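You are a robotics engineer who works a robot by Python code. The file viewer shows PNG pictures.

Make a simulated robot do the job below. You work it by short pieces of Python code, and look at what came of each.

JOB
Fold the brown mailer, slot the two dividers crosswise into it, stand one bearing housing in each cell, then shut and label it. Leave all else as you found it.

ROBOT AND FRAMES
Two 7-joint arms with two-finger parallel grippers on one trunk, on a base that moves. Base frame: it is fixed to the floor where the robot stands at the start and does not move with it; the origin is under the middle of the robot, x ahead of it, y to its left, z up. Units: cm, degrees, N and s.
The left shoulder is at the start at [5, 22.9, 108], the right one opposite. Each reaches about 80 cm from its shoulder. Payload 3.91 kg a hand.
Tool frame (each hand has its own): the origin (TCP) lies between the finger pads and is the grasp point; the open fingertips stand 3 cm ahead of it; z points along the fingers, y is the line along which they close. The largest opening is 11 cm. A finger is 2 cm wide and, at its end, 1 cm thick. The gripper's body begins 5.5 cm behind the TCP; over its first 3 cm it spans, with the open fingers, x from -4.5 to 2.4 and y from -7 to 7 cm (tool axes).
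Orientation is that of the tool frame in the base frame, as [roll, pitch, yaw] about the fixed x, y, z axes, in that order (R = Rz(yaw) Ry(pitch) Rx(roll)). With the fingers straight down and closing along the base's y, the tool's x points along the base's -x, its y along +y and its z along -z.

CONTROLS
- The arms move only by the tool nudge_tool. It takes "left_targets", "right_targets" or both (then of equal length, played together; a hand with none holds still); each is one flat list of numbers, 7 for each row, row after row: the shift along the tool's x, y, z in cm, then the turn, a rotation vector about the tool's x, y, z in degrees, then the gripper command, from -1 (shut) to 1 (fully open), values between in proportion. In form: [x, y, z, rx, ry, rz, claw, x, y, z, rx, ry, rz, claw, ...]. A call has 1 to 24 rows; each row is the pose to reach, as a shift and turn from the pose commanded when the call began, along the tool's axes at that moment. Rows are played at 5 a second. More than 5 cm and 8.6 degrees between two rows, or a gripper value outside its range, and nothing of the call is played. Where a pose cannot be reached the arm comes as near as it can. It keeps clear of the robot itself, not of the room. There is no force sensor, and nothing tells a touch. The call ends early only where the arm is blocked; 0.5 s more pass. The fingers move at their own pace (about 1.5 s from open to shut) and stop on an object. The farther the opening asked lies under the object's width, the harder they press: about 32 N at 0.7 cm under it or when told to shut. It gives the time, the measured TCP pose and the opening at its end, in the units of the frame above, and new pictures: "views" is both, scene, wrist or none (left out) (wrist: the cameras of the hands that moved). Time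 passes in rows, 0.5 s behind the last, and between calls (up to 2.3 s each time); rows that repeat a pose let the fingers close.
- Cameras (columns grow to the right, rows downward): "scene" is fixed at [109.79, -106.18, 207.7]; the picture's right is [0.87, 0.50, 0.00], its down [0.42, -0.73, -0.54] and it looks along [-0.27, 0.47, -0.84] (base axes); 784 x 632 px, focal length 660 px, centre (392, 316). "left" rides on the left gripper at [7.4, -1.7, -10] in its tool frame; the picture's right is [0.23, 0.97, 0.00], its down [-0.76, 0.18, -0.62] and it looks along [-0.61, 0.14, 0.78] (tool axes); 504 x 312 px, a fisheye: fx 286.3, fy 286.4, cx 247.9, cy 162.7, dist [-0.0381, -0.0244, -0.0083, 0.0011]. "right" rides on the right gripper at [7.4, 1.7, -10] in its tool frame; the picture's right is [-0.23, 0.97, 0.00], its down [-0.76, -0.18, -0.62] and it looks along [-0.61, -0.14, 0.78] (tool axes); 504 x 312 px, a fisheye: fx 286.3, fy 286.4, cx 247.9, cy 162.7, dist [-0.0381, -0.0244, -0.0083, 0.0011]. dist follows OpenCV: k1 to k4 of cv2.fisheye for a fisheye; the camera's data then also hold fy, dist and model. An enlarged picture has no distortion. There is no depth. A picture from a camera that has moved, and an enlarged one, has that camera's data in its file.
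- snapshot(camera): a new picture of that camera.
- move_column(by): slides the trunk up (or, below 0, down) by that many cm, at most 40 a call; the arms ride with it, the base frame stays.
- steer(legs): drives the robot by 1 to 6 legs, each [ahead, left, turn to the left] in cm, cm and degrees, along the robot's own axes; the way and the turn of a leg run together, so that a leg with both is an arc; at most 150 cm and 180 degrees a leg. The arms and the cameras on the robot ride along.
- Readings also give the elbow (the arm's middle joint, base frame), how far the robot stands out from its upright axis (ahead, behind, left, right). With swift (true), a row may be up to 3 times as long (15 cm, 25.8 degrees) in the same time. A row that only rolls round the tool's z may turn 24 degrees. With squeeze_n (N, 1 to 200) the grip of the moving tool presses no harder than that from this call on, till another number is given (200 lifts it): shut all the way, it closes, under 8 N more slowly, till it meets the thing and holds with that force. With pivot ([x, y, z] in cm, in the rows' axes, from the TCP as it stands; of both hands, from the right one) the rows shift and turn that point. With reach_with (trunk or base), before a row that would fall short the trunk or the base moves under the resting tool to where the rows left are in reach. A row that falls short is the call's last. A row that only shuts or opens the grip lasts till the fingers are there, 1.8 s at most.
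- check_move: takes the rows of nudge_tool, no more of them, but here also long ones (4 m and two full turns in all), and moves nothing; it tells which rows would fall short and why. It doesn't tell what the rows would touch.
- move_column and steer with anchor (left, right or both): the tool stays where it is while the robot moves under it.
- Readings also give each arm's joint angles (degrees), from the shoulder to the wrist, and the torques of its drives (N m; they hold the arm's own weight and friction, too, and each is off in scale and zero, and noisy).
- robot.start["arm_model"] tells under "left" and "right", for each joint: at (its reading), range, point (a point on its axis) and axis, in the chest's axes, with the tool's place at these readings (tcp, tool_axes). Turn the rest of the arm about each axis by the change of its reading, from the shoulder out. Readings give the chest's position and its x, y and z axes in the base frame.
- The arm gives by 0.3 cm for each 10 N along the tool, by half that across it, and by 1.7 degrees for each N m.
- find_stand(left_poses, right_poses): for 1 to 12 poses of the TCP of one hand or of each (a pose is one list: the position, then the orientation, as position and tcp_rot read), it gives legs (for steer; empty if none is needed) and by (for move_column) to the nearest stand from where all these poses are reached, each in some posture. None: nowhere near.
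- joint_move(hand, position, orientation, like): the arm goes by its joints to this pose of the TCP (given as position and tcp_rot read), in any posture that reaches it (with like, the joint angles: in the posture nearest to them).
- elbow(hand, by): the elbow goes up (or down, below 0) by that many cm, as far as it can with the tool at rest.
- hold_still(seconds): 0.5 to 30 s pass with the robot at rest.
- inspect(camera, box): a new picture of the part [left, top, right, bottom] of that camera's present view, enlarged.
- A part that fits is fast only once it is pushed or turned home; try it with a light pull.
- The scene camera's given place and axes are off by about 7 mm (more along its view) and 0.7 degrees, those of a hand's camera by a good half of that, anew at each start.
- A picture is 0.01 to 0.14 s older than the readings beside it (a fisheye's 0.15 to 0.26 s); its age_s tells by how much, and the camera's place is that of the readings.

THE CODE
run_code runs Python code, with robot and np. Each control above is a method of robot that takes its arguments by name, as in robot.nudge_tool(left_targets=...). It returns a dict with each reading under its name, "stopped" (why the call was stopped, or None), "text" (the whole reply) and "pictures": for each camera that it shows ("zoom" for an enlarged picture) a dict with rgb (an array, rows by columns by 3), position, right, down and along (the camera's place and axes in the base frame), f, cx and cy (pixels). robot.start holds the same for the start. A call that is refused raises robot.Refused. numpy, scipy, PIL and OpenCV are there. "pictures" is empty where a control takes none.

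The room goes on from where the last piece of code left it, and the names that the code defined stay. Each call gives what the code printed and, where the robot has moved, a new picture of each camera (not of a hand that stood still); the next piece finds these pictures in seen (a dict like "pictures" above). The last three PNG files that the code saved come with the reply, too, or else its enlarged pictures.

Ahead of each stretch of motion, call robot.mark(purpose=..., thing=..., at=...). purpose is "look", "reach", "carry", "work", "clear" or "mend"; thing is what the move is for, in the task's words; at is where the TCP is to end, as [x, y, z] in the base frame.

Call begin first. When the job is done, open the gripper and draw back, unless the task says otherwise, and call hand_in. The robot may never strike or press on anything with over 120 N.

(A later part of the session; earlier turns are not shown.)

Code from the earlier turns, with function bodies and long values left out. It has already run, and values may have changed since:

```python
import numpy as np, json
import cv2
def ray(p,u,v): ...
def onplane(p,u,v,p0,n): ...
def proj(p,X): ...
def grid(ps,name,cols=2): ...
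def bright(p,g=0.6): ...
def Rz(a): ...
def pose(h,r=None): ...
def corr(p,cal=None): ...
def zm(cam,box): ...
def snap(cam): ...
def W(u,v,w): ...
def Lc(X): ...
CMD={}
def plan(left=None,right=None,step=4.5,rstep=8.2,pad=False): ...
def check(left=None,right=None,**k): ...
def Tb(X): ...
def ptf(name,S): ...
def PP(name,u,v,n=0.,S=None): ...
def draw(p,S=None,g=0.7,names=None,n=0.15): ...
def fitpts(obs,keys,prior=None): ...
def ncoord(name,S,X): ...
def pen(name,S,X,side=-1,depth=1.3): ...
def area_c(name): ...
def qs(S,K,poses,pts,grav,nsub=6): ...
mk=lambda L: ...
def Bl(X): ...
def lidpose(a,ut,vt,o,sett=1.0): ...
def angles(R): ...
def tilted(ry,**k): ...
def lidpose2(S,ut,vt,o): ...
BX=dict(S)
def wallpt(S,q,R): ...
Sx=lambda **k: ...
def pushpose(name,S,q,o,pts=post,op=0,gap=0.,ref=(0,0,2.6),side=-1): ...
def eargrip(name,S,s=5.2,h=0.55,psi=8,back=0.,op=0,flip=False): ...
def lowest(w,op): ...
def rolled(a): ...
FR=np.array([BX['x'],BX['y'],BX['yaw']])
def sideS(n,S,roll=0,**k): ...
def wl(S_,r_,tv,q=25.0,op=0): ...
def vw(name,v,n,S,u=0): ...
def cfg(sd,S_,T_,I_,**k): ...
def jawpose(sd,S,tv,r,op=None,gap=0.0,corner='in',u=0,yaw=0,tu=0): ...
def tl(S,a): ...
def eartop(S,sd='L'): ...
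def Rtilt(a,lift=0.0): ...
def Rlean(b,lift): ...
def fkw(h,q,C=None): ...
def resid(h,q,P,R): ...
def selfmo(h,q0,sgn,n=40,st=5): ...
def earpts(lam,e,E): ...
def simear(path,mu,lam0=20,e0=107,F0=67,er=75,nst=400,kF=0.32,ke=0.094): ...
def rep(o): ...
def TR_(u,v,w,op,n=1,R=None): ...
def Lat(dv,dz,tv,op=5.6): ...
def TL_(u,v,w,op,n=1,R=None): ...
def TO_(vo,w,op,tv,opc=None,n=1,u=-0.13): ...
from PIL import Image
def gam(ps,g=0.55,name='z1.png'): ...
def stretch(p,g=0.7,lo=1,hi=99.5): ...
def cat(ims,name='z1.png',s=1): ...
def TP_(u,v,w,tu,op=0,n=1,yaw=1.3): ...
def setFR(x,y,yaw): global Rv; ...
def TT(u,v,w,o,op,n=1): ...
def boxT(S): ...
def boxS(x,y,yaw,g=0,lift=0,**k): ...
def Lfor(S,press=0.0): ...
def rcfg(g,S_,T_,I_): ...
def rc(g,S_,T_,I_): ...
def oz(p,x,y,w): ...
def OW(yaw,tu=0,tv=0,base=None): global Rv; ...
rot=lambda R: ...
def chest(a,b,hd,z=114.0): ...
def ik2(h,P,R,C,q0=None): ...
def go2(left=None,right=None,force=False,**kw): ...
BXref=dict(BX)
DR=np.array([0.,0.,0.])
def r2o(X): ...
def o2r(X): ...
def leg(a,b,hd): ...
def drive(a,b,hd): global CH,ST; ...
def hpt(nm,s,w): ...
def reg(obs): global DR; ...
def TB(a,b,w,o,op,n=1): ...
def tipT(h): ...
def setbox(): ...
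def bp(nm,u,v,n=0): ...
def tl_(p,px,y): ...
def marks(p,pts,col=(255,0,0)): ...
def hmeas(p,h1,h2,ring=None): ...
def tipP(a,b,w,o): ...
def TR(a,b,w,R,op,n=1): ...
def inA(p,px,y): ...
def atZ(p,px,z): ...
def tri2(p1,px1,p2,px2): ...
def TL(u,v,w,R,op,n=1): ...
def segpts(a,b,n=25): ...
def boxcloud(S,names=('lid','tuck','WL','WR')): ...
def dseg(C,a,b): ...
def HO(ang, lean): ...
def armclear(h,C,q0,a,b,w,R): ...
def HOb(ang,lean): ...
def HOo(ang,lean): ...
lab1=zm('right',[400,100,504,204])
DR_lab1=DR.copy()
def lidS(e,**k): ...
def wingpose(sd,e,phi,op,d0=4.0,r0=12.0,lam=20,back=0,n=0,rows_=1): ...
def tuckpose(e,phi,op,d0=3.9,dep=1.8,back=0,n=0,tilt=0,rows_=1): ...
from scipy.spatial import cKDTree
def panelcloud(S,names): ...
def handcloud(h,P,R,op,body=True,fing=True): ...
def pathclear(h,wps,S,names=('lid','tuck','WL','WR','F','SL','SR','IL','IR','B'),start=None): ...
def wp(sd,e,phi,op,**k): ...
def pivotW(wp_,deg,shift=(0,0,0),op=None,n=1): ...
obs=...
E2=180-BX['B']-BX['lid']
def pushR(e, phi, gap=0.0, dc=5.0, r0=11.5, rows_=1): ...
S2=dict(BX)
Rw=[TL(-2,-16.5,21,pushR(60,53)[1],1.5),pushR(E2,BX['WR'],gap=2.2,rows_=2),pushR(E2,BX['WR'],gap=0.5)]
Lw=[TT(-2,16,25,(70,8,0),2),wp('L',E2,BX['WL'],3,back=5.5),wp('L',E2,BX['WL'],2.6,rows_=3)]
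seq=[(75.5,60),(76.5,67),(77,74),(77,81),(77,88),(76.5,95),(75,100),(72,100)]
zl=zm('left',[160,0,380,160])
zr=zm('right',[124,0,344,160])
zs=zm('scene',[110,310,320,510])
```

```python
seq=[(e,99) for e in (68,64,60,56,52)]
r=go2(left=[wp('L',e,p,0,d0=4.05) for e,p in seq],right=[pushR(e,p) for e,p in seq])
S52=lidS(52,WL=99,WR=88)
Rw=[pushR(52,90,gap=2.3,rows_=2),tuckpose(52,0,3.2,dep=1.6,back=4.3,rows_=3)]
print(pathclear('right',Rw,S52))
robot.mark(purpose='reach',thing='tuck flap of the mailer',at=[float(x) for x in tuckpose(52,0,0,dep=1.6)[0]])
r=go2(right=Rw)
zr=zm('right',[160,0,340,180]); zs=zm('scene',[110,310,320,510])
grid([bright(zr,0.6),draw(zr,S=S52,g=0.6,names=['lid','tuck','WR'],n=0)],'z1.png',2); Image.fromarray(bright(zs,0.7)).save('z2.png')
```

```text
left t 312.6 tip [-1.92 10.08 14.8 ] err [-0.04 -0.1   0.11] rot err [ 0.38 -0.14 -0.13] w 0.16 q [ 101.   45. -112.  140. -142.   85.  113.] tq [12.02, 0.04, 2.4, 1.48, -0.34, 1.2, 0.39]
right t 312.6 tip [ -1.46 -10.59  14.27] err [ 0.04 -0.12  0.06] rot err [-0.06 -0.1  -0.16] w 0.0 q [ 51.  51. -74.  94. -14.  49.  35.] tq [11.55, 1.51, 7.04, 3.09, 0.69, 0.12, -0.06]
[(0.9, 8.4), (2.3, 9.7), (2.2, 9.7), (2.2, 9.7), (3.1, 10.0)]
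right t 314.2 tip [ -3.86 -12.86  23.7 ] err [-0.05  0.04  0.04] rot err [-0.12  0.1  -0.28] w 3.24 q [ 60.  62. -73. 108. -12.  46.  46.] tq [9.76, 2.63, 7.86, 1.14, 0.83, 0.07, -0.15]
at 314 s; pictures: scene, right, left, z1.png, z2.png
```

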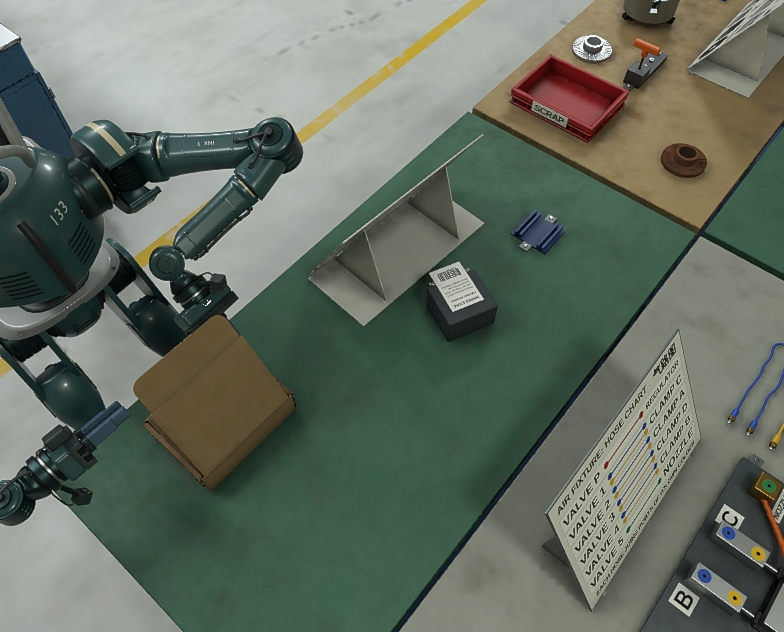

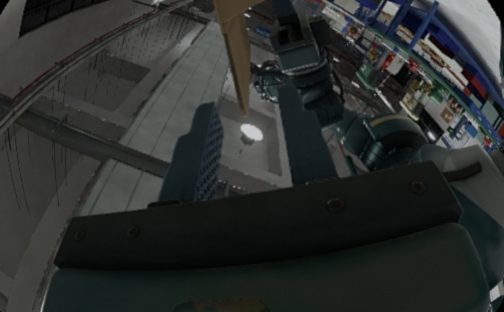

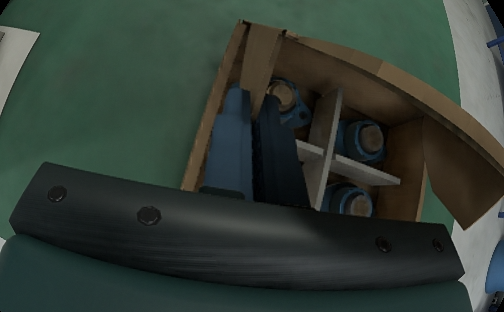

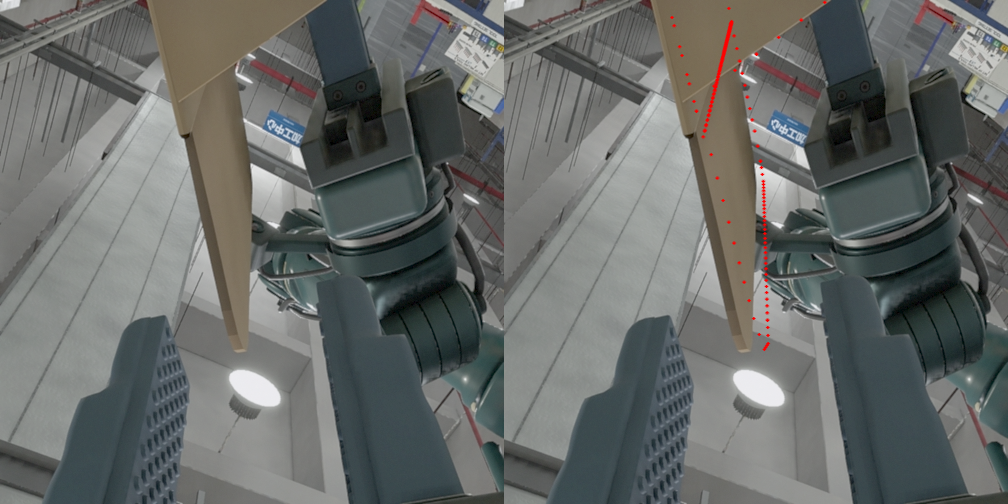

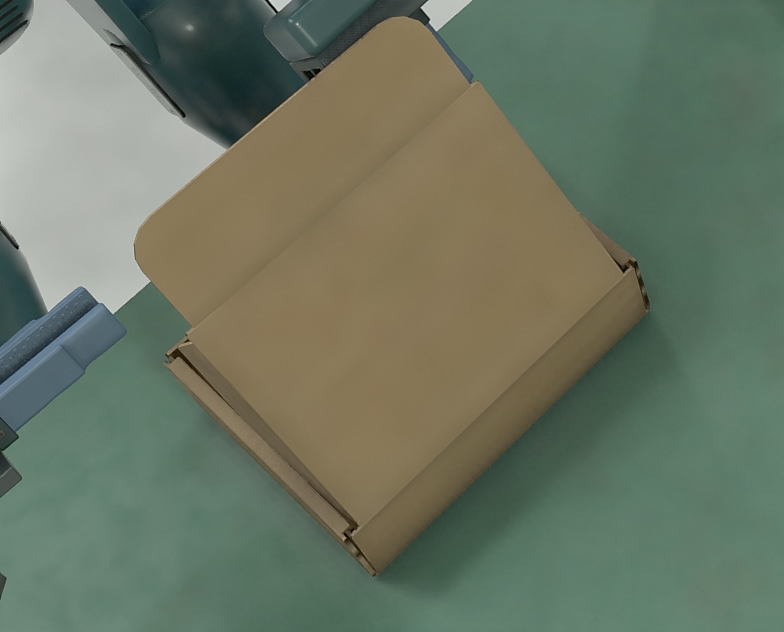

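```python
P,R=pose('right')
for px,nm in [((189,135),(32.2,-10.2)),((231,335),(36.9,-10.2))]:
    X=onplane(corr(zr),*px,W(0,-10.2,0),Rz(FR[2])@[0,1,0]); print(np.round(R.T@(X-P),2),np.round(Lc(X),2),'model',np.round(R.T@(PP('tuck',*nm,0,S52)-P),2))
keep=dict(BX); BX.update(lid=40,WR=88,WL=99,x=BXref['x'],y=BXref['y'],yaw=BXref['yaw'])
fitpts([(zs,'lid',(32.2,10.8,-0.15),(476,82)),(zs,'lid',(32.2,-10.8,-0.15),(188,334)),(zs,'base',(8.5,-11.9,-0.15),(376,577)),(zs,'base',(8.5,11.9,-0.15),(650,311)),(zs,'SR',(-8.5,-19.25,-0.15),(165,364))],['x','y','yaw','lid']); print('e',180-BX['B']-BX['lid']); BX.update(keep)
```

```text
[ 3.89 -0.29  5.68] [ -1.23 -10.2   20.8 ] model [ 3.94 -0.01  5.68]
[-1.14 -0.59  5.66] [ -4.08 -10.2   24.96] model [-0.76  0.    5.66]
{'x': np.float64(51.98), 'y': np.float64(-77.73), 'yaw': np.float64(-10.92), 'lid': np.float64(41.12)} res cm [ 0.15 -0.2  -0.08 -0.05  0.01  0.16  0.06 -0.01 -0.13  0.05]
e 51.95210662989786
at 314 s; pictures: none, as the robot has not moved
```

```python
r=go2(right=[tuckpose(53.5,-1,2.6,dep=1.7,rows_=2),tuckpose(53.5,-1,0,dep=1.7)])
zr=zm('right',[160,0,340,180]); Image.fromarray(bright(zr,0.6)).save('z1.png')
l0=wp('L',52.5,95,2.6,d0=4.05); l1=pivotW(l0,-12,(0,0,0.7))
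Lw1=[l0,l1,TT(-5.5,15,12.8,(178,31,0),2),TT(-5,20,17,(140,18,0),1)]
print(pathclear('left',Lw1,lidS(53.5,WL=88,WR=88))); check(left=Lw1)
```

```text
right t 315.7 tip [-3.45 -8.56 24.09] err [-0.11 -0.06  0.06] rot err [ 0.   -0.   -0.03] w 0.16 q [ 63.  56. -75. 108. -14.  40.  51.] tq [11.42, 1.76, 7.39, 1.09, 0.6, 0.04, -0.07]
[(0.7, 2.6), (0.5, 2.3), (1.2, 1.8), (1.0, 3.4), (2.2, 5.1), (3.0, 5.0), (3.9, 5.0), (5.1, 5.3), (6.3, 5.9), (7.5, 6.6)]
10 rows: every row is in reach
at 316 s; pictures: scene, right, z1.png
```

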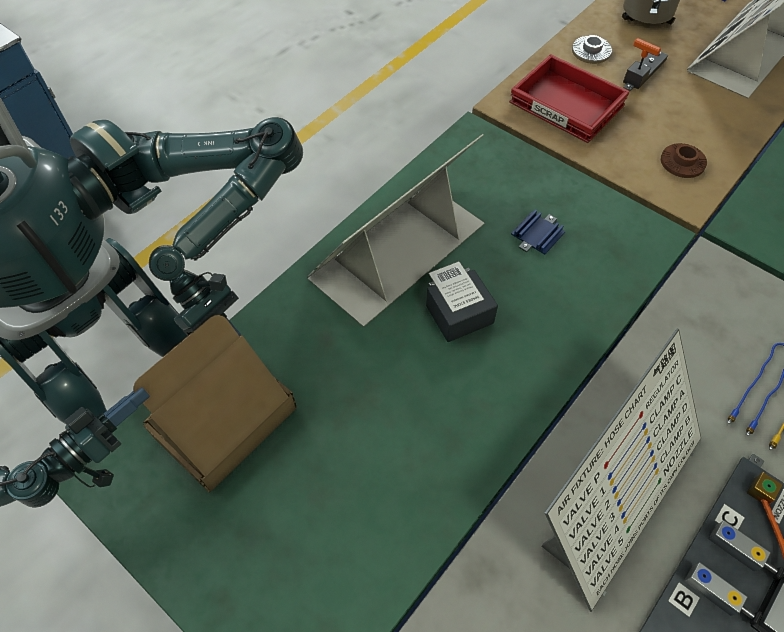

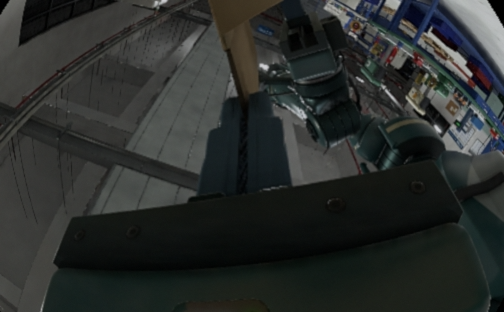

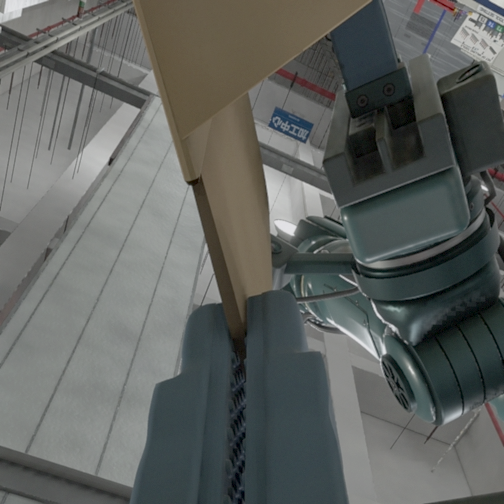

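```python
robot.mark(purpose='clear',thing='lid wing of the mailer',at=[float(x) for x in Lw1[-1][0]])
r=go2(left=Lw1); zs0=zm('scene',[110,310,320,510]); zr0=zm('right',[160,0,340,180])
grid([bright(zr0,0.6),cv2.resize(bright(zs0,0.7),(625,504))],'z1.png',2)
```

```text
left t 318.4 tip [-5.09 19.99 17.04] err [-0.07 -0.    0.05] rot err [-0.09  0.34 -0.18] w 1.04 q [ 119.   66. -115.  131.  -96.   76.   25.] tq [10.73, -3.72, 2.93, 0.36, -0.23, -0.09, 0.12]
at 318 s; pictures: scene, left, z1.png
```

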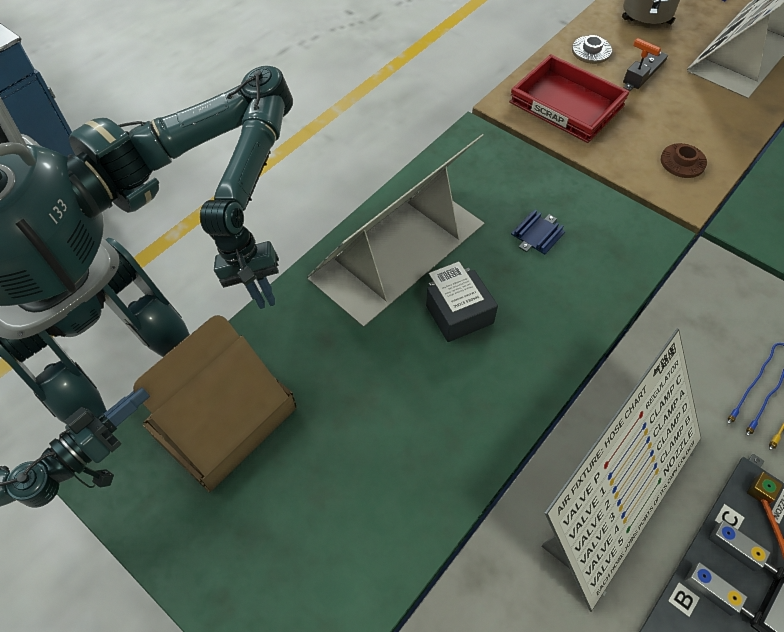

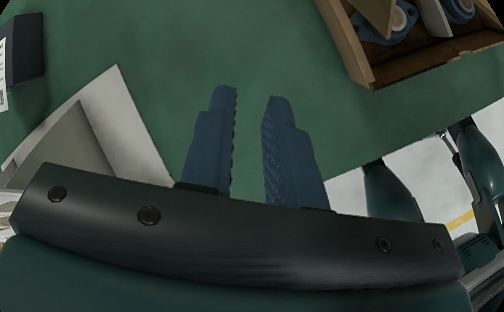

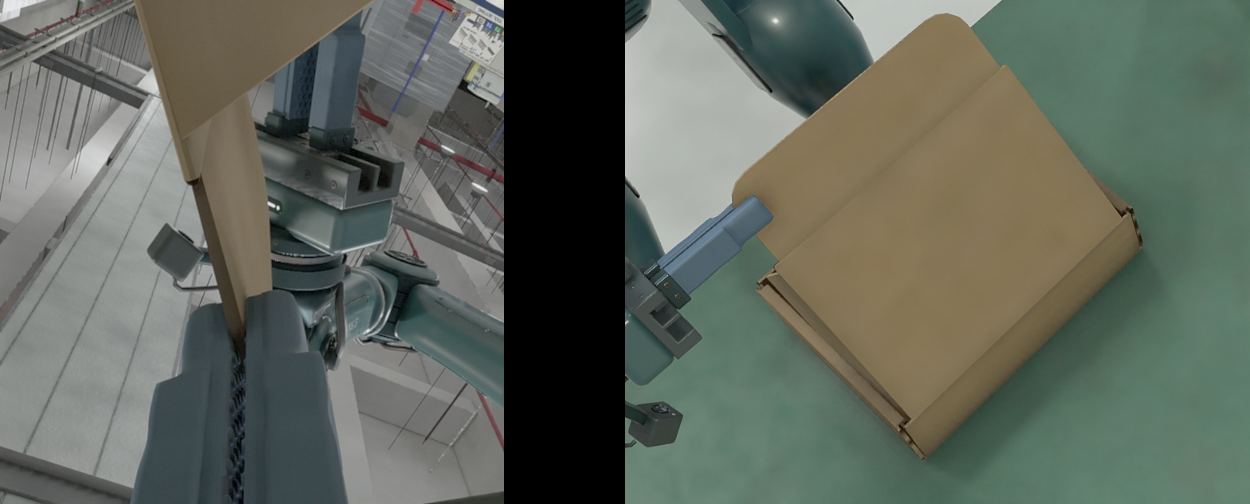

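```python
robot.mark(purpose='work',thing='tuck flap of the mailer',at=[float(x) for x in tuckpose(18.5,101,0,dep=1.7)[0]])
ps_=np.linspace(0,101,16)[1:]; es_=53.5-(53.5-40)*(ps_/101)**1.3
seq=list(zip(es_,ps_))+[(36,101),(32,101),(28,101)]
Rw=[tuckpose(e,p,0,dep=1.7) for e,p in seq]
Lw=[TT(-5,18,23.5,(75,9,0),0),TT(-5.5,10,22.5,(26,3,0),0),TT(-5.5,3,19,(0,0,0),0)]
S_,n_=plan(Lw,Rw); print(n_)
out=[]
for i,(P,R,o) in enumerate(S_['left']):
    e,p=seq[max(0,min(len(seq)-1,int(i*len(seq)/n_)-1))]; T=cKDTree(panelcloud(lidS(e,tuck=p,WL=88,WR=88),['lid','tuck','WL'])); out.append(round(float(T.query(handcloud('left',P,R,0.3))[0].min()),1))
print(out)
if min(out)>2:
    r=go2(left=Lw,right=Rw)
    zl=zm('left',[130,0,370,130]); zr=zm('right',[160,0,340,180]); zs=zm('scene',[110,330,310,510])
    grid([bright(zl,0.6),bright(zr,0.6)],'z1.png',2); Image.fromarray(bright(zs,0.7)).save('z2.png')
```

```text
19
[6.6, 7.1, 7.3, 7.7, 7.4, 7.2, 7.1, 7.2, 6.2, 5.4, 4.8, 4.4, 4.0, 3.9, 3.9, 3.3, 2.6, 2.6, 2.7]
left t 322.7 tip [-5.41  3.04 19.08] err [0.1  0.03 0.08] rot err [ 0.1   0.2  -0.33] w 0.01 q [ 110.   30. -101.  109.  -74.   84. -103.] tq [15.52, 0.39, 3.26, -0.1, 0.02, 0.09, 0.16]
right t 322.7 tip [-6.96 -8.53 11.65] err [ 0.01 -0.03  0.02] rot err [0.24 0.5  0.13] w 0.16 q [ 23.  45. -46. 103. -40.  50. -76.] tq [9.15, 3.59, 6.49, 4.28, 0.67, -0.08, -0.43]
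at 323 s; pictures: scene, right, left, z1.png, z2.png
```

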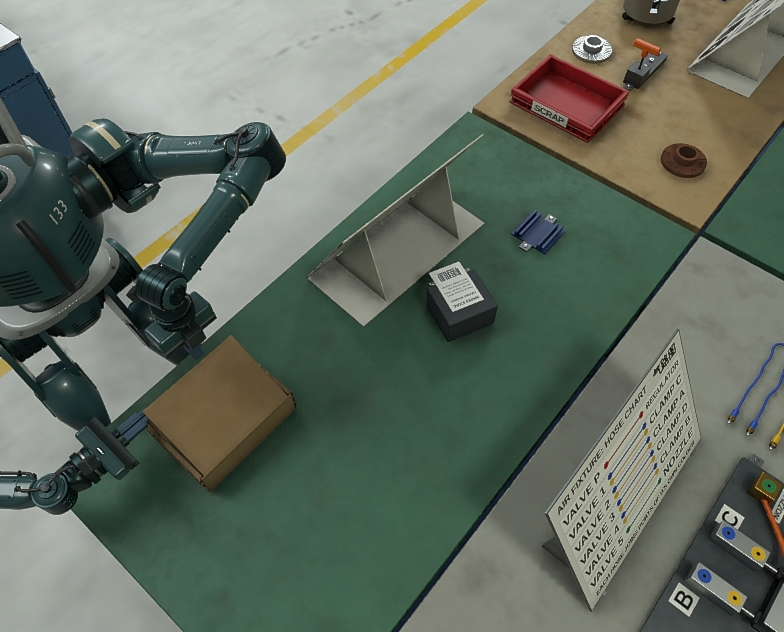

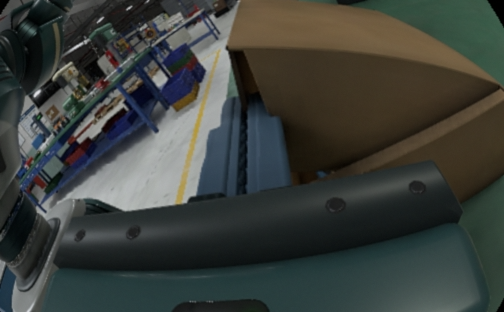

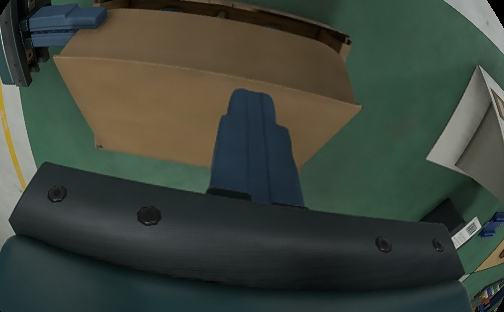

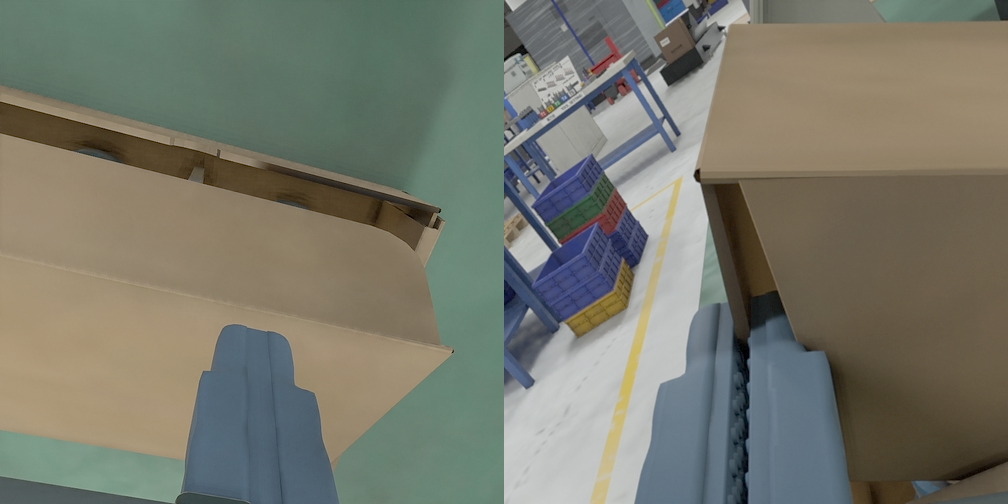

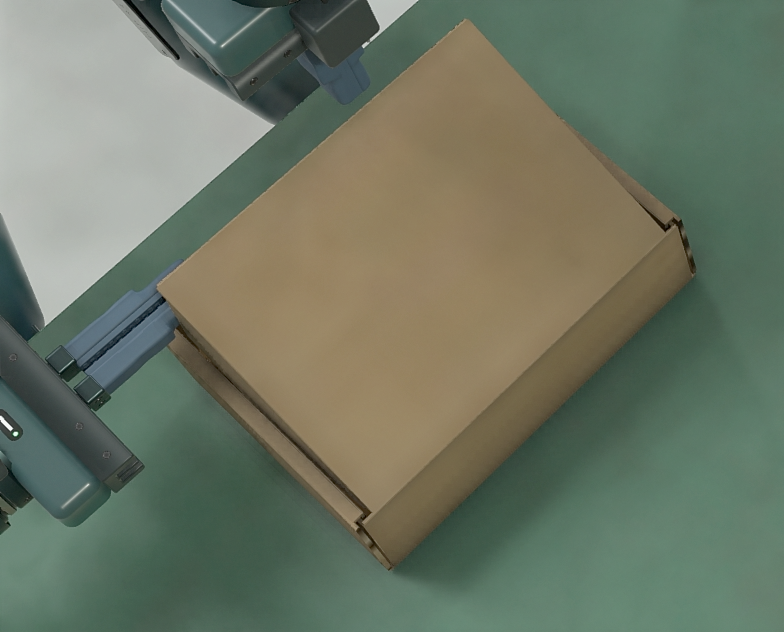

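```python
S28=lidS(28,tuck=101,WL=88,WR=88)
print('model tip',np.round(Lc(PP('tuck',38.8,0,-0.15,S28)),2),'hinge',np.round(Lc(PP('tuck',32.2,0,-0.15,S28)),2))
for px in [(0,133),(190,181),(370,224)]: print('tuck tip',np.round(Lc(oz(zl,*px,9.05)),2))
for px in [(0,103),(172,146),(218,157),(436,213)]: print('wall inner top',np.round(Lc(oz(zl,*px,7.45)),2))
print('lid corner L',tri2(zl,(453,351),zr,(728-504,27)))
pl=snap('left'); print('lid corner R',tri2(pl,(54,57),zr,(699-504,178)), 'model',np.round(Lc(PP('lid',32.2,-10.8,0,S28)),2))
keep=dict(BX); BX.update(lid=65,WR=88,WL=88,x=BXref['x'],y=BXref['y'],yaw=BXref['yaw'])
fitpts([(zs,'lid',(32.2,10.8,-0.15),(466,18)),(zs,'lid',(32.2,-10.8,-0.15),(159,286)),(zs,'base',(8.5,-11.9,-0.15),(391,570)),(zs,'base',(8.5,11.9,-0.15),(695,274))],['x','y','yaw','lid']); print('e',180-BX['B']-BX['lid']); BX.update(keep)
```

```text
model tip [-7.9  -0.    9.08] hinge [-5.97 -0.   15.39]
tuck tip [-7.92 -7.69  9.05]
tuck tip [-7.88 -0.06  9.05]
tuck tip [-7.95  8.    9.05]
wall inner top [-8.72 -8.22  7.45]
wall inner top [-8.76 -1.11  7.45]
wall inner top [-8.79  0.91  7.45]
wall inner top [-8.8  11.33  7.45]
lid corner L (array([-5.73, 10.65, 15.81]), np.float64(0.12))
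lid corner R (array([ -5.56, -10.82,  15.76]), np.float64(0.13)) model [ -5.83 -10.8   15.35]
{'x': np.float64(51.79), 'y': np.float64(-77.63), 'yaw': np.float64(-10.92), 'lid': np.float64(65.89)} res cm [ 0.09  0.03 -0.09  0.05 -0.04  0.01  0.04 -0.11]
e 27.179451494796794
at 323 s; pictures: none, as the robot has not moved
```

```python
Rw=[tuckpose(e,p,0,dep=1.7) for e,p in [(25,100.5),(22.5,100),(20.3,100),(18.3,100),]]
Lw=[TT(-5.3,3,17,(0,0,0),0),TT(-5.2,3,15.2,(0,0,0),0),TT(-5.1,3,13.9,(0,0,0),0),TT(-5.1,3,12.85,(0,0,0),0)]
r=go2(left=Lw,right=Rw)
zl=zm('left',[130,0,400,140]); zr=zm('right',[160,0,340,180]); zs=zm('scene',[110,330,310,510])
grid([bright(zl,0.6),bright(zr,0.6)],'z1.png',2); Image.fromarray(bright(zs,0.7)).save('z2.png')
```

```text
left t 323.8 tip [-5.21  2.99 13.  ] err [-0.1  -0.01  0.15] rot err [ 0.    0.1  -0.13] w 0.01 q [ 104.   29. -106.  110.  -81.   78. -102.] tq [14.11, -0.87, 2.54, -0.01, -0.16, -0.12, 0.12]
right t 323.8 tip [-7.53 -8.57  8.92] err [-0.04 -0.07 -0.02] rot err [0.29 0.5  0.14] w 0.16 q [ 20.  43. -44. 100. -42.  52. -88.] tq [7.9, 2.18, 5.39, 5.0, 0.68, 0.4, -0.43]
at 324 s; pictures: scene, right, left, z1.png, z2.png
```

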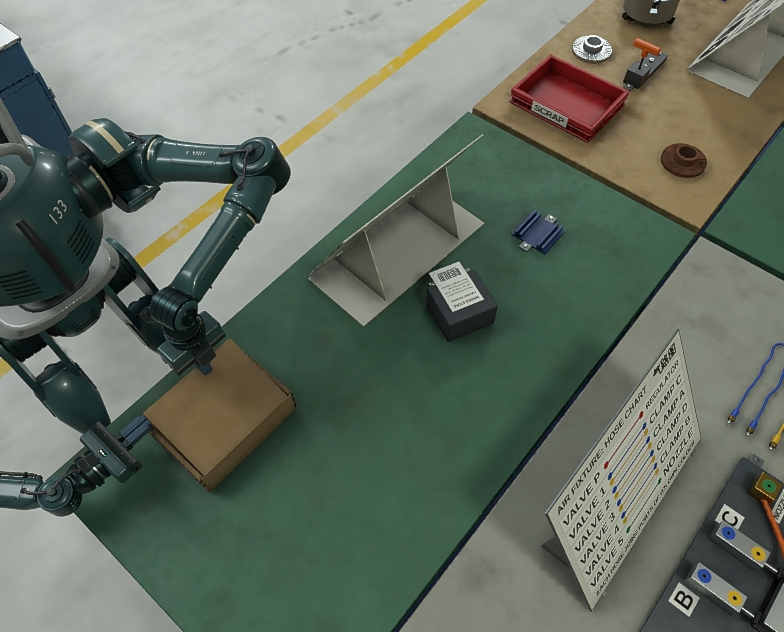

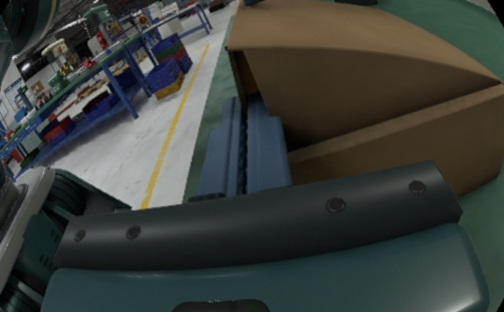

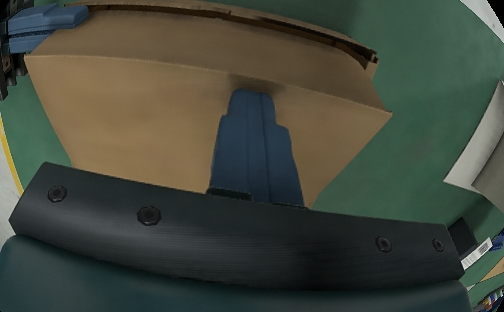

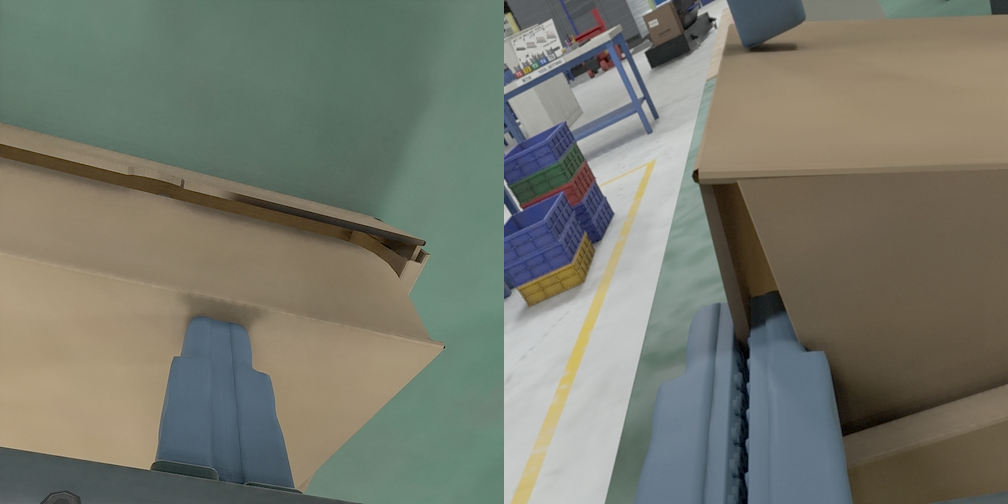

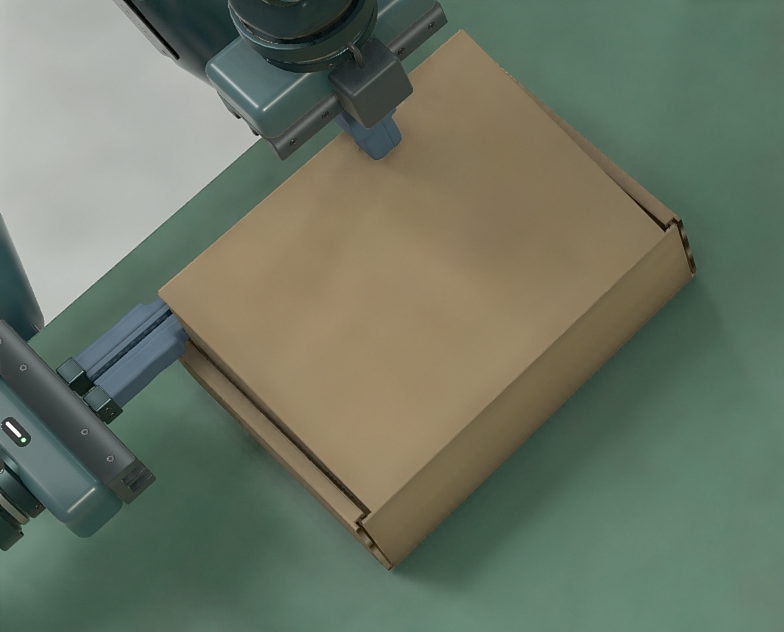

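```python
P,R,_=CMD['right']; up=np.array([0,0,0.2]); fw=Rz(FR[2])@np.array([-0.55,0,0])
robot.mark(purpose='clear',thing='tuck flap of the mailer',at=[float(x) for x in P+fw+up-R[:,2]*6])
r=go2(right=[(P+fw*0.5+up*0.5,R,0.8,1),(P+fw+up,R,1.3,2),(P+fw+up-R[:,2]*5.5,R,1.3,3)],left=[TT(-5.1,3,12.7,(0,0,0),0,1),TT(-5.1,3,12.6,(0,0,0),0,5)])
zl=zm('left',[130,0,400,140]); zr=zm('right',[160,0,340,180])
grid([bright(zl,0.6),bright(zr,0.6)],'z1.png',2)
```

```text
left t 325.5 tip [-5.16  3.02 12.82] err [-0.06  0.02  0.22] rot err [ 0.    0.1  -0.13] w 0.01 q [ 104.   29. -106.  110.  -81.   78. -102.] tq [14.42, -0.44, 2.64, 0.31, -0.07, -0.03, 0.12]
right t 325.5 tip [ -8.31 -14.2    9.07] err [-0.26 -0.2  -0.05] rot err [-0.06 -0.1   0.17] w 1.24 q [ 15.  49. -39. 100. -37.  59. -91.] tq [8.21, 5.22, 5.95, 3.53, 0.82, 0.05, -0.11]
at 326 s; pictures: scene, right, z1.png
```

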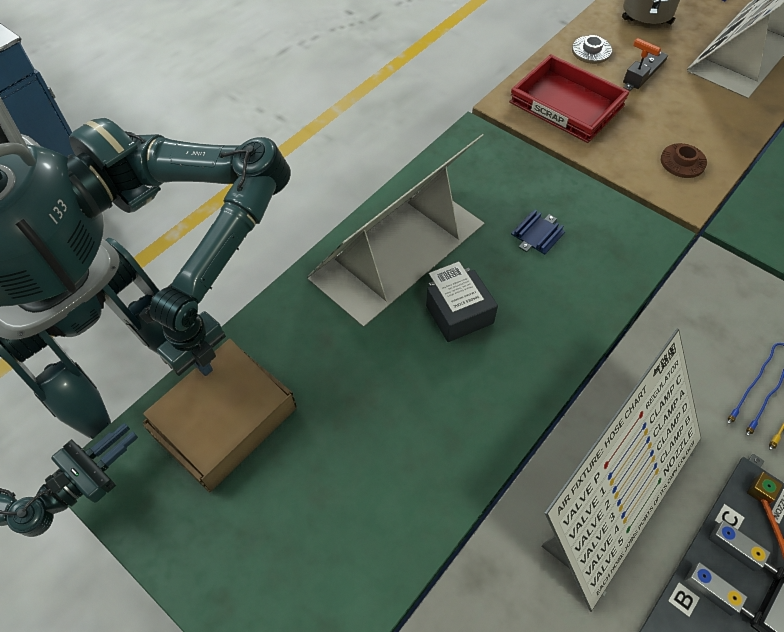

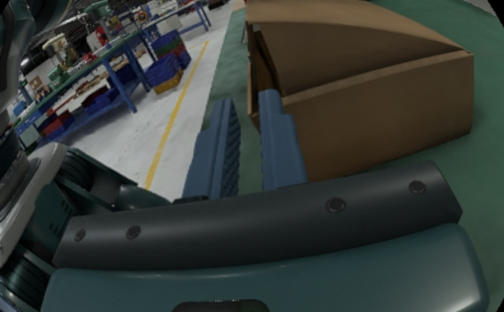

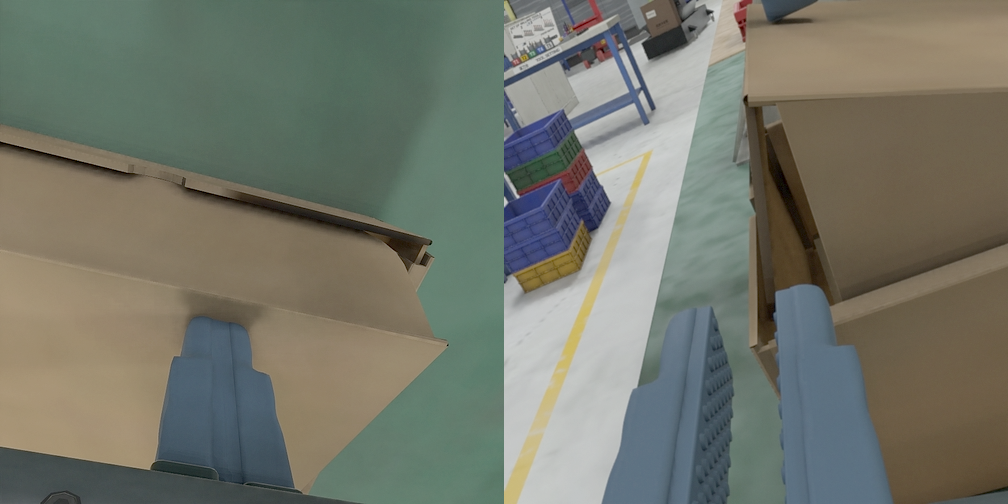

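```python
robot.mark(purpose='work',thing='lid of the mailer',at=[float(x) for x in TT(-5.8,3,7.5,(0,0,0),0)[0]])
r=go2(left=[TT(-5.45,3,11.3,(0,0,0),0,1),TT(-5.7,3,10,(0,0,0),0,1),TT(-5.8,3,8.8,(0,0,0),0,1),TT(-5.85,3,7.6,(0,0,0),0,2)])
zl=zm('left',[130,0,400,140]); zr=zm('right',[230,20,490,220]); zs=zm('scene',[120,340,310,510])
grid([bright(zl,0.6),bright(zr,0.6)],'z1.png',2); Image.fromarray(bright(zs,0.7)).save('z2.png')
```

```text
left t 326.9 tip [-6.06  2.98  7.61] err [-0.2  -0.02  0.01] rot err [ 0.    0.1  -0.13] w 0.01 q [ 100.   28. -111.  111.  -87.   72.  -99.] tq [14.36, -0.81, 2.8, 0.58, 0.06, 0.14, 0.11]
at 327 s; pictures: scene, left, z1.png, z2.png
```

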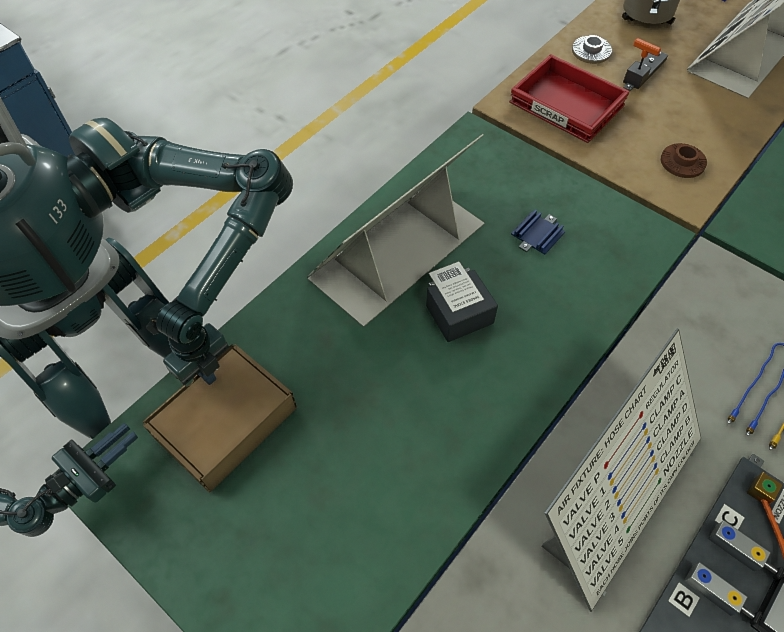

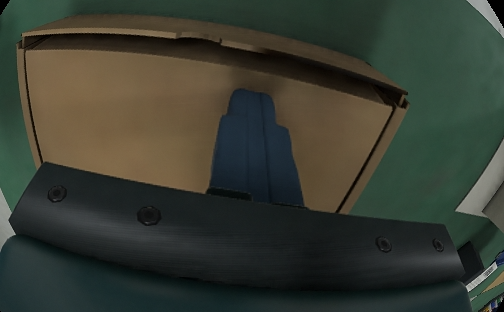

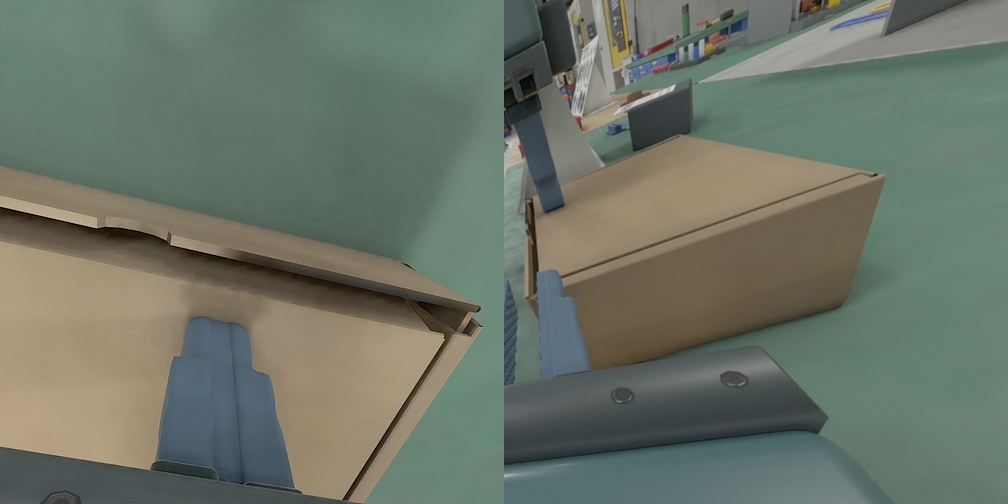

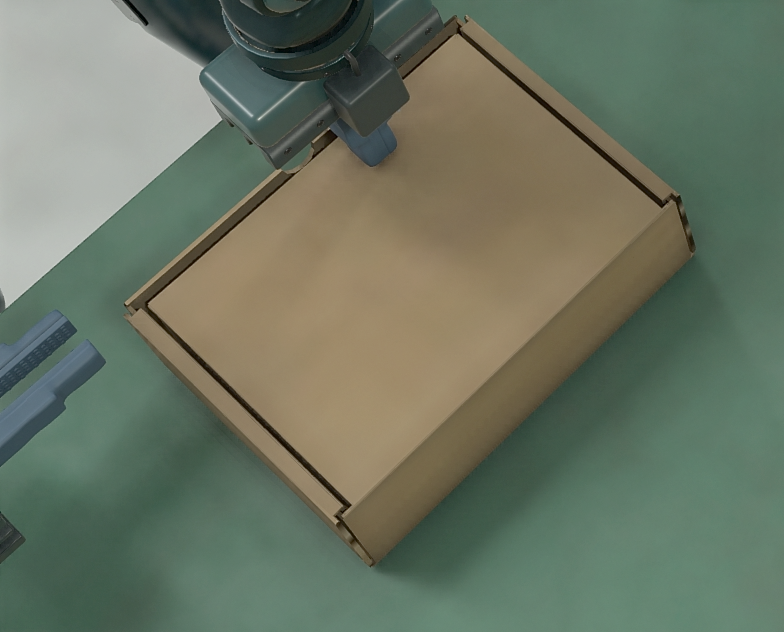

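```python
r=go2(left=[TT(-5.9,3,7.15,(0,0,0),0,2)])
robot.mark(purpose='clear',thing='lid of the mailer',at=[float(x) for x in TT(-8,6,13,(0,0,0),0)[0]])
r=go2(left=[TT(-5.9,3,9,(0,0,0),0,2),TT(-7,5,13,(0,0,0),0)])
zl=zm('left',[20,0,400,200]); zr=zm('right',[230,20,490,220]); zs=zm('scene',[120,340,310,510])
grid([bright(zl,0.6),bright(zr,0.6)],'z1.png',2); Image.fromarray(bright(zs,0.7)).save('z2.png')
```

```text
left t 327.6 tip [-6.02  3.13  7.34] err [-0.12  0.13  0.19] rot err [ 0.   -0.   -0.13] w 0.01 q [  99.   28. -111.  111.  -88.   72.  -99.] tq [14.91, -0.64, 2.7, 0.65, 0.01, 0.12, 0.12]
left t 328.9 tip [-6.94  4.97 12.95] err [ 0.07 -0.02 -0.05] rot err [-0.1   0.1  -0.13] w 0.01 q [ 105.   34. -107.  116.  -82.   77. -101.] tq [15.05, -0.94, 3.28, 0.16, 0.1, 0.32, 0.15]
at 329 s; pictures: scene, left, z1.png, z2.png
```

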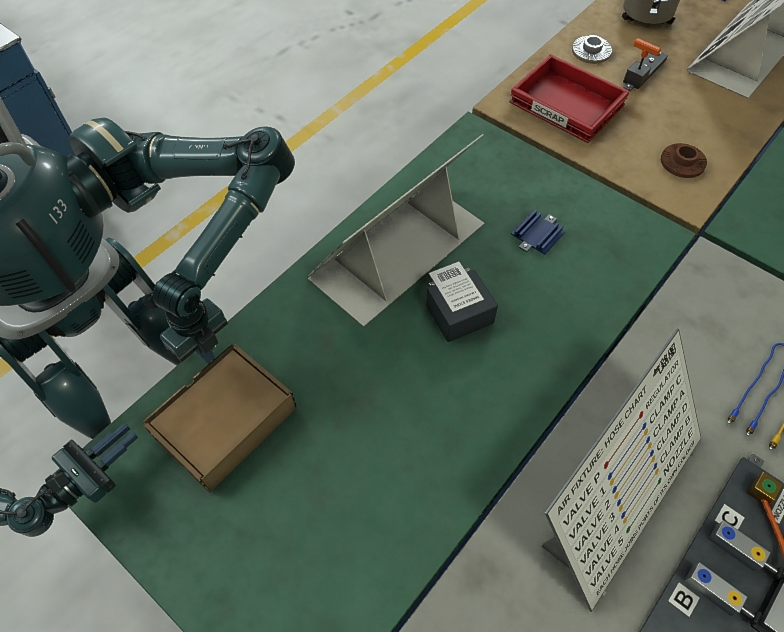

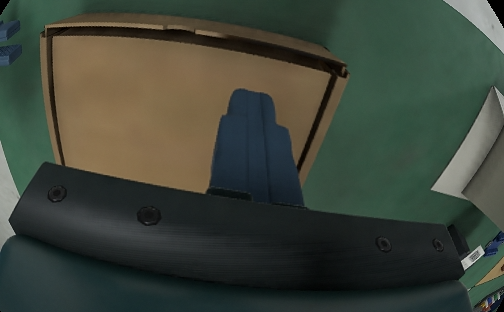

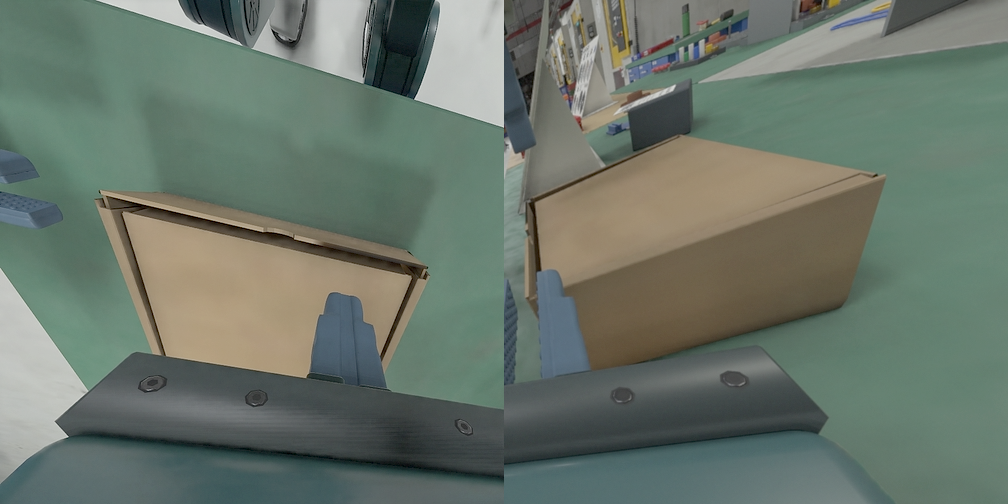

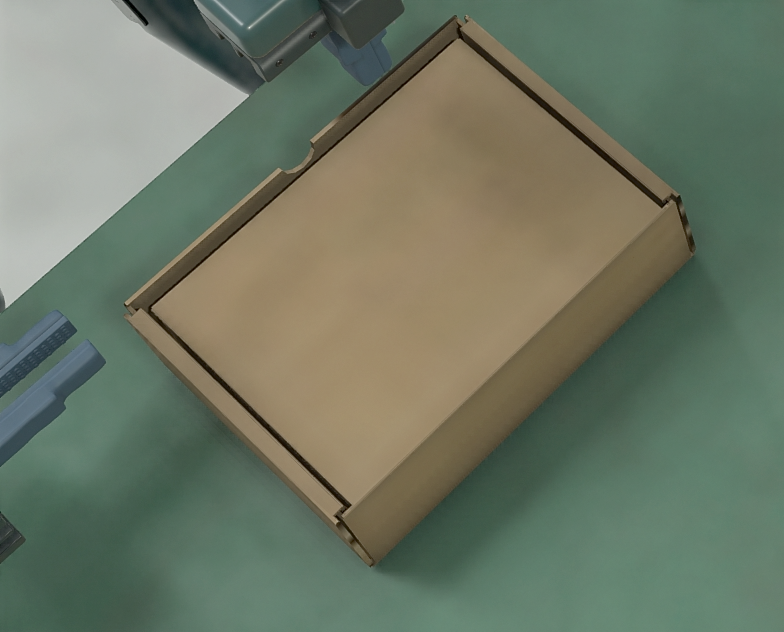

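```python
zc=zm('scene',[295,130,505,350]); zd=zm('scene',[410,250,510,345]); zl=zm('left',[420,170,504,300]); zr=zm('right',[290,30,390,130])
Image.fromarray(bright(zc,0.7)).save('z1.png'); Image.fromarray(bright(zd,0.7)).save('z2.png'); grid([bright(zl,0.6),bright(zr,0.6)],'z3.png',2)
```

```text
at 329 s; pictures: z1.png, z2.png, z3.png
```

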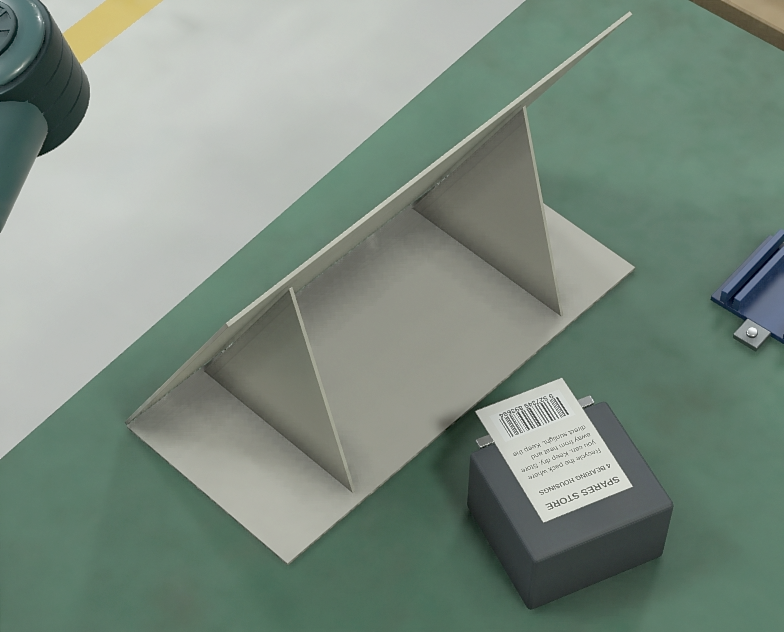

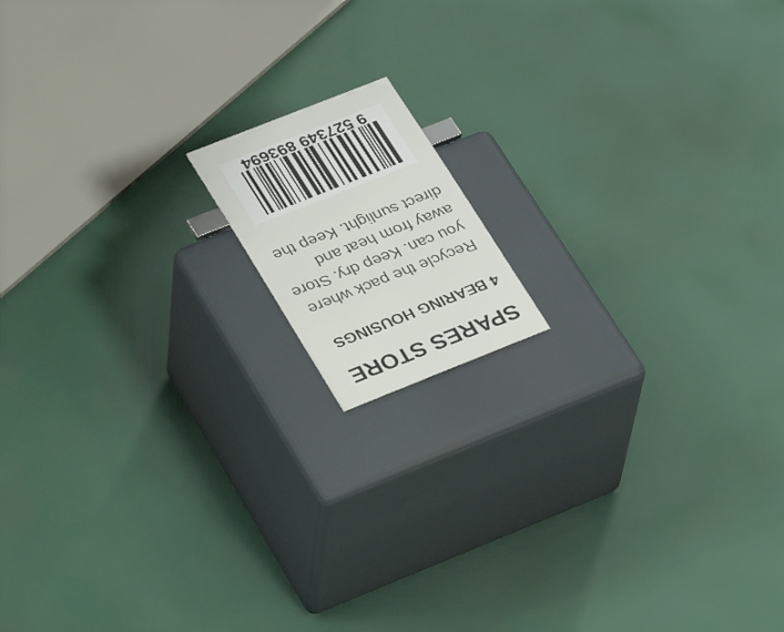

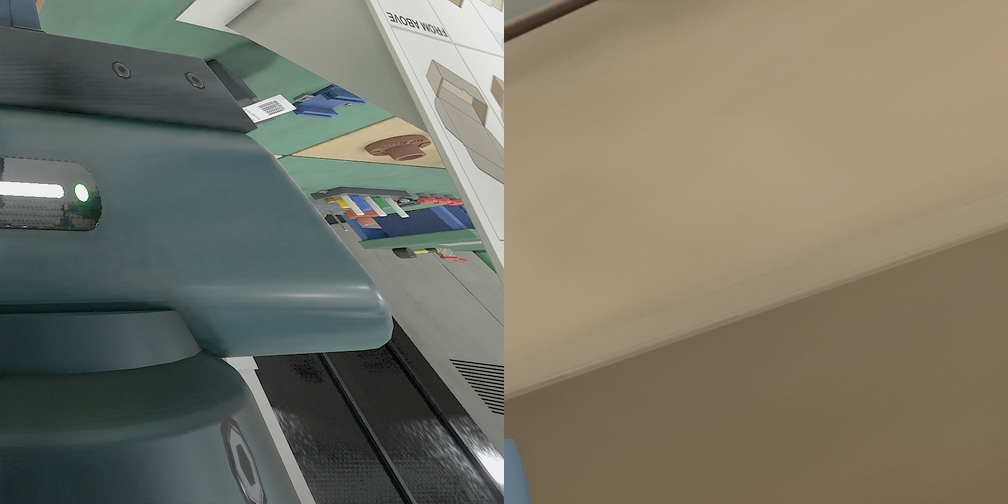

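```python
def T0(X): return np.round(Tb(X)-[0,0,0.2],2)
def rayref(p,px,D=None):
    global DR
    o,d=ray(corr(p),*px)
    if D is None: return o,d
    k=DR.copy(); DR=np.array(D); o2,e2=o2r(o),o2r(o+d); DR=k; return o2,e2-o2
def trir(r1,r2):
    A=np.c_[r1[1],-r2[1]];t=np.linalg.lstsq(A,r2[0]-r1[0],rcond=None)[0];a,b=r1[0]+r1[1]*t[0],r2[0]+r2[1]*t[1];return T0((a+b)/2),round(np.linalg.norm(a-b),2)
print('near corner',trir(rayref(zd,(187,153)),rayref(lab1,(341,222),DR_lab1)),'far corner',trir(rayref(zd,(387,77)),rayref(lab1,(364,314),DR_lab1)))
print('bar end',trir(rayref(zd,(187,221)),rayref(lab1,(206,247),DR_lab1)),trir(rayref(zd,(197,236)),rayref(lab1,(176,259),DR_lab1)))
for bot,top in [((168,378),(173,252)),((314,612),(322,503)),((618,490),(644,370))]:
    X=oz(zd,*bot,0); print('foot',T0(X),'top',trir(rayref(zd,top),(X,np.array([0,0,1.]))))
for h in (8.0,):
    for n,px in dict(l1=(187,153),l2=(387,77),l3=(550,328),l4=(343,411),bar1=(187,221),bar1b=(197,236),bar2=(455,117),d1=(173,250),d2=(490,130),d3=(645,370),d4=(322,505)).items(): print(n,T0(oz(zd,*px,h)))
for n,px in dict(c_fr=(127,425),c_br=(288,563),c_bl=(634,267),g1f=(206,369),g1b=(352,491),g2f=(414,207),g2b=(560,316)).items(): print(n,T0(oz(zc,*px,0.3)))
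A,B=oz(zc,206,369,0.3),oz(zc,352,491,0.3); nrm=np.cross(B-A,[0,0,1]); print('gusset top',T0(onplane(corr(zc),292,288,A,nrm)))
```

```text
near corner (array([29.75, 84.07,  7.19]), np.float64(0.09)) far corner (array([32.95, 91.02,  7.24]), np.float64(0.27))
bar end (array([31.45, 81.93,  7.01]), np.float64(0.03)) (array([32.08, 81.68,  6.99]), np.float64(0.04))
foot [32.24 80.39  0.  ] top (array([32.17, 80.35,  7.57]), np.float64(0.16))
foot [41.8  76.15  0.  ] top (array([41.7 , 76.09,  6.87]), np.float64(0.23))
foot [46.84 86.62  0.  ] top (array([46.79, 86.6 ,  7.36]), np.float64(0.1))
l1 [30.13 83.54  8.  ]
l2 [33.37 90.4   8.  ]
l3 [43.62 85.56  8.  ]
l4 [40.37 78.64  8.  ]
bar1 [31.86 81.34  8.  ]
bar1b [32.49 81.07  8.  ]
bar2 [36.15 90.51  8.  ]
d1 [32.23 80.12  8.  ]
d2 [37.38 90.83  8.  ]
d3 [46.95 86.19  8.  ]
d4 [42.01 75.36  8.  ]
c_fr [ 5.74 68.7   0.3 ]
c_br [24.73 67.13  0.3 ]
c_bl [ 27.91 109.26   0.3 ]
g1f [ 6.82 77.14  0.3 ]
g1b [24.19 75.56  0.3 ]
g2f [  8.78 102.41   0.3 ]
g2b [ 26.24 100.75   0.3 ]
gusset top [18.26 76.1  20.47]
at 329 s; pictures: none, as the robot has not moved
```

```python
zh=zm('scene',[0,410,150,545]); P,R=pose('right'); im=bright(zh,0.7).copy()
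def line3(a,b,col):
    A,B=[proj(corr(zh),o2r(P+R@np.array(x,float)))[0] for x in (a,b)]; cv2.line(im,tuple(int(v) for v in A),tuple(int(v) for v in B),col,1,cv2.LINE_AA)
for y,col in ((5.5,(255,0,0)),(7,(255,255,0))):
    line3((2.4,-y,-5.5),(2.4,y,-5.5),col); line3((2.4,-y,-5.5),(2.4,-y,-10.5),col); line3((2.4,y,-5.5),(2.4,y,-10.5),col); line3((2.4,y,-5.5),(-2.4,y,-5.5),col)
line3((1,0.62,3),(1,0.62,-3),(0,255,0)); line3((1,-0.62,3),(1,-0.62,-3),(0,255,0))
Image.fromarray(im).save('z1.png')
```

```text
at 329 s; pictures: z1.png
```

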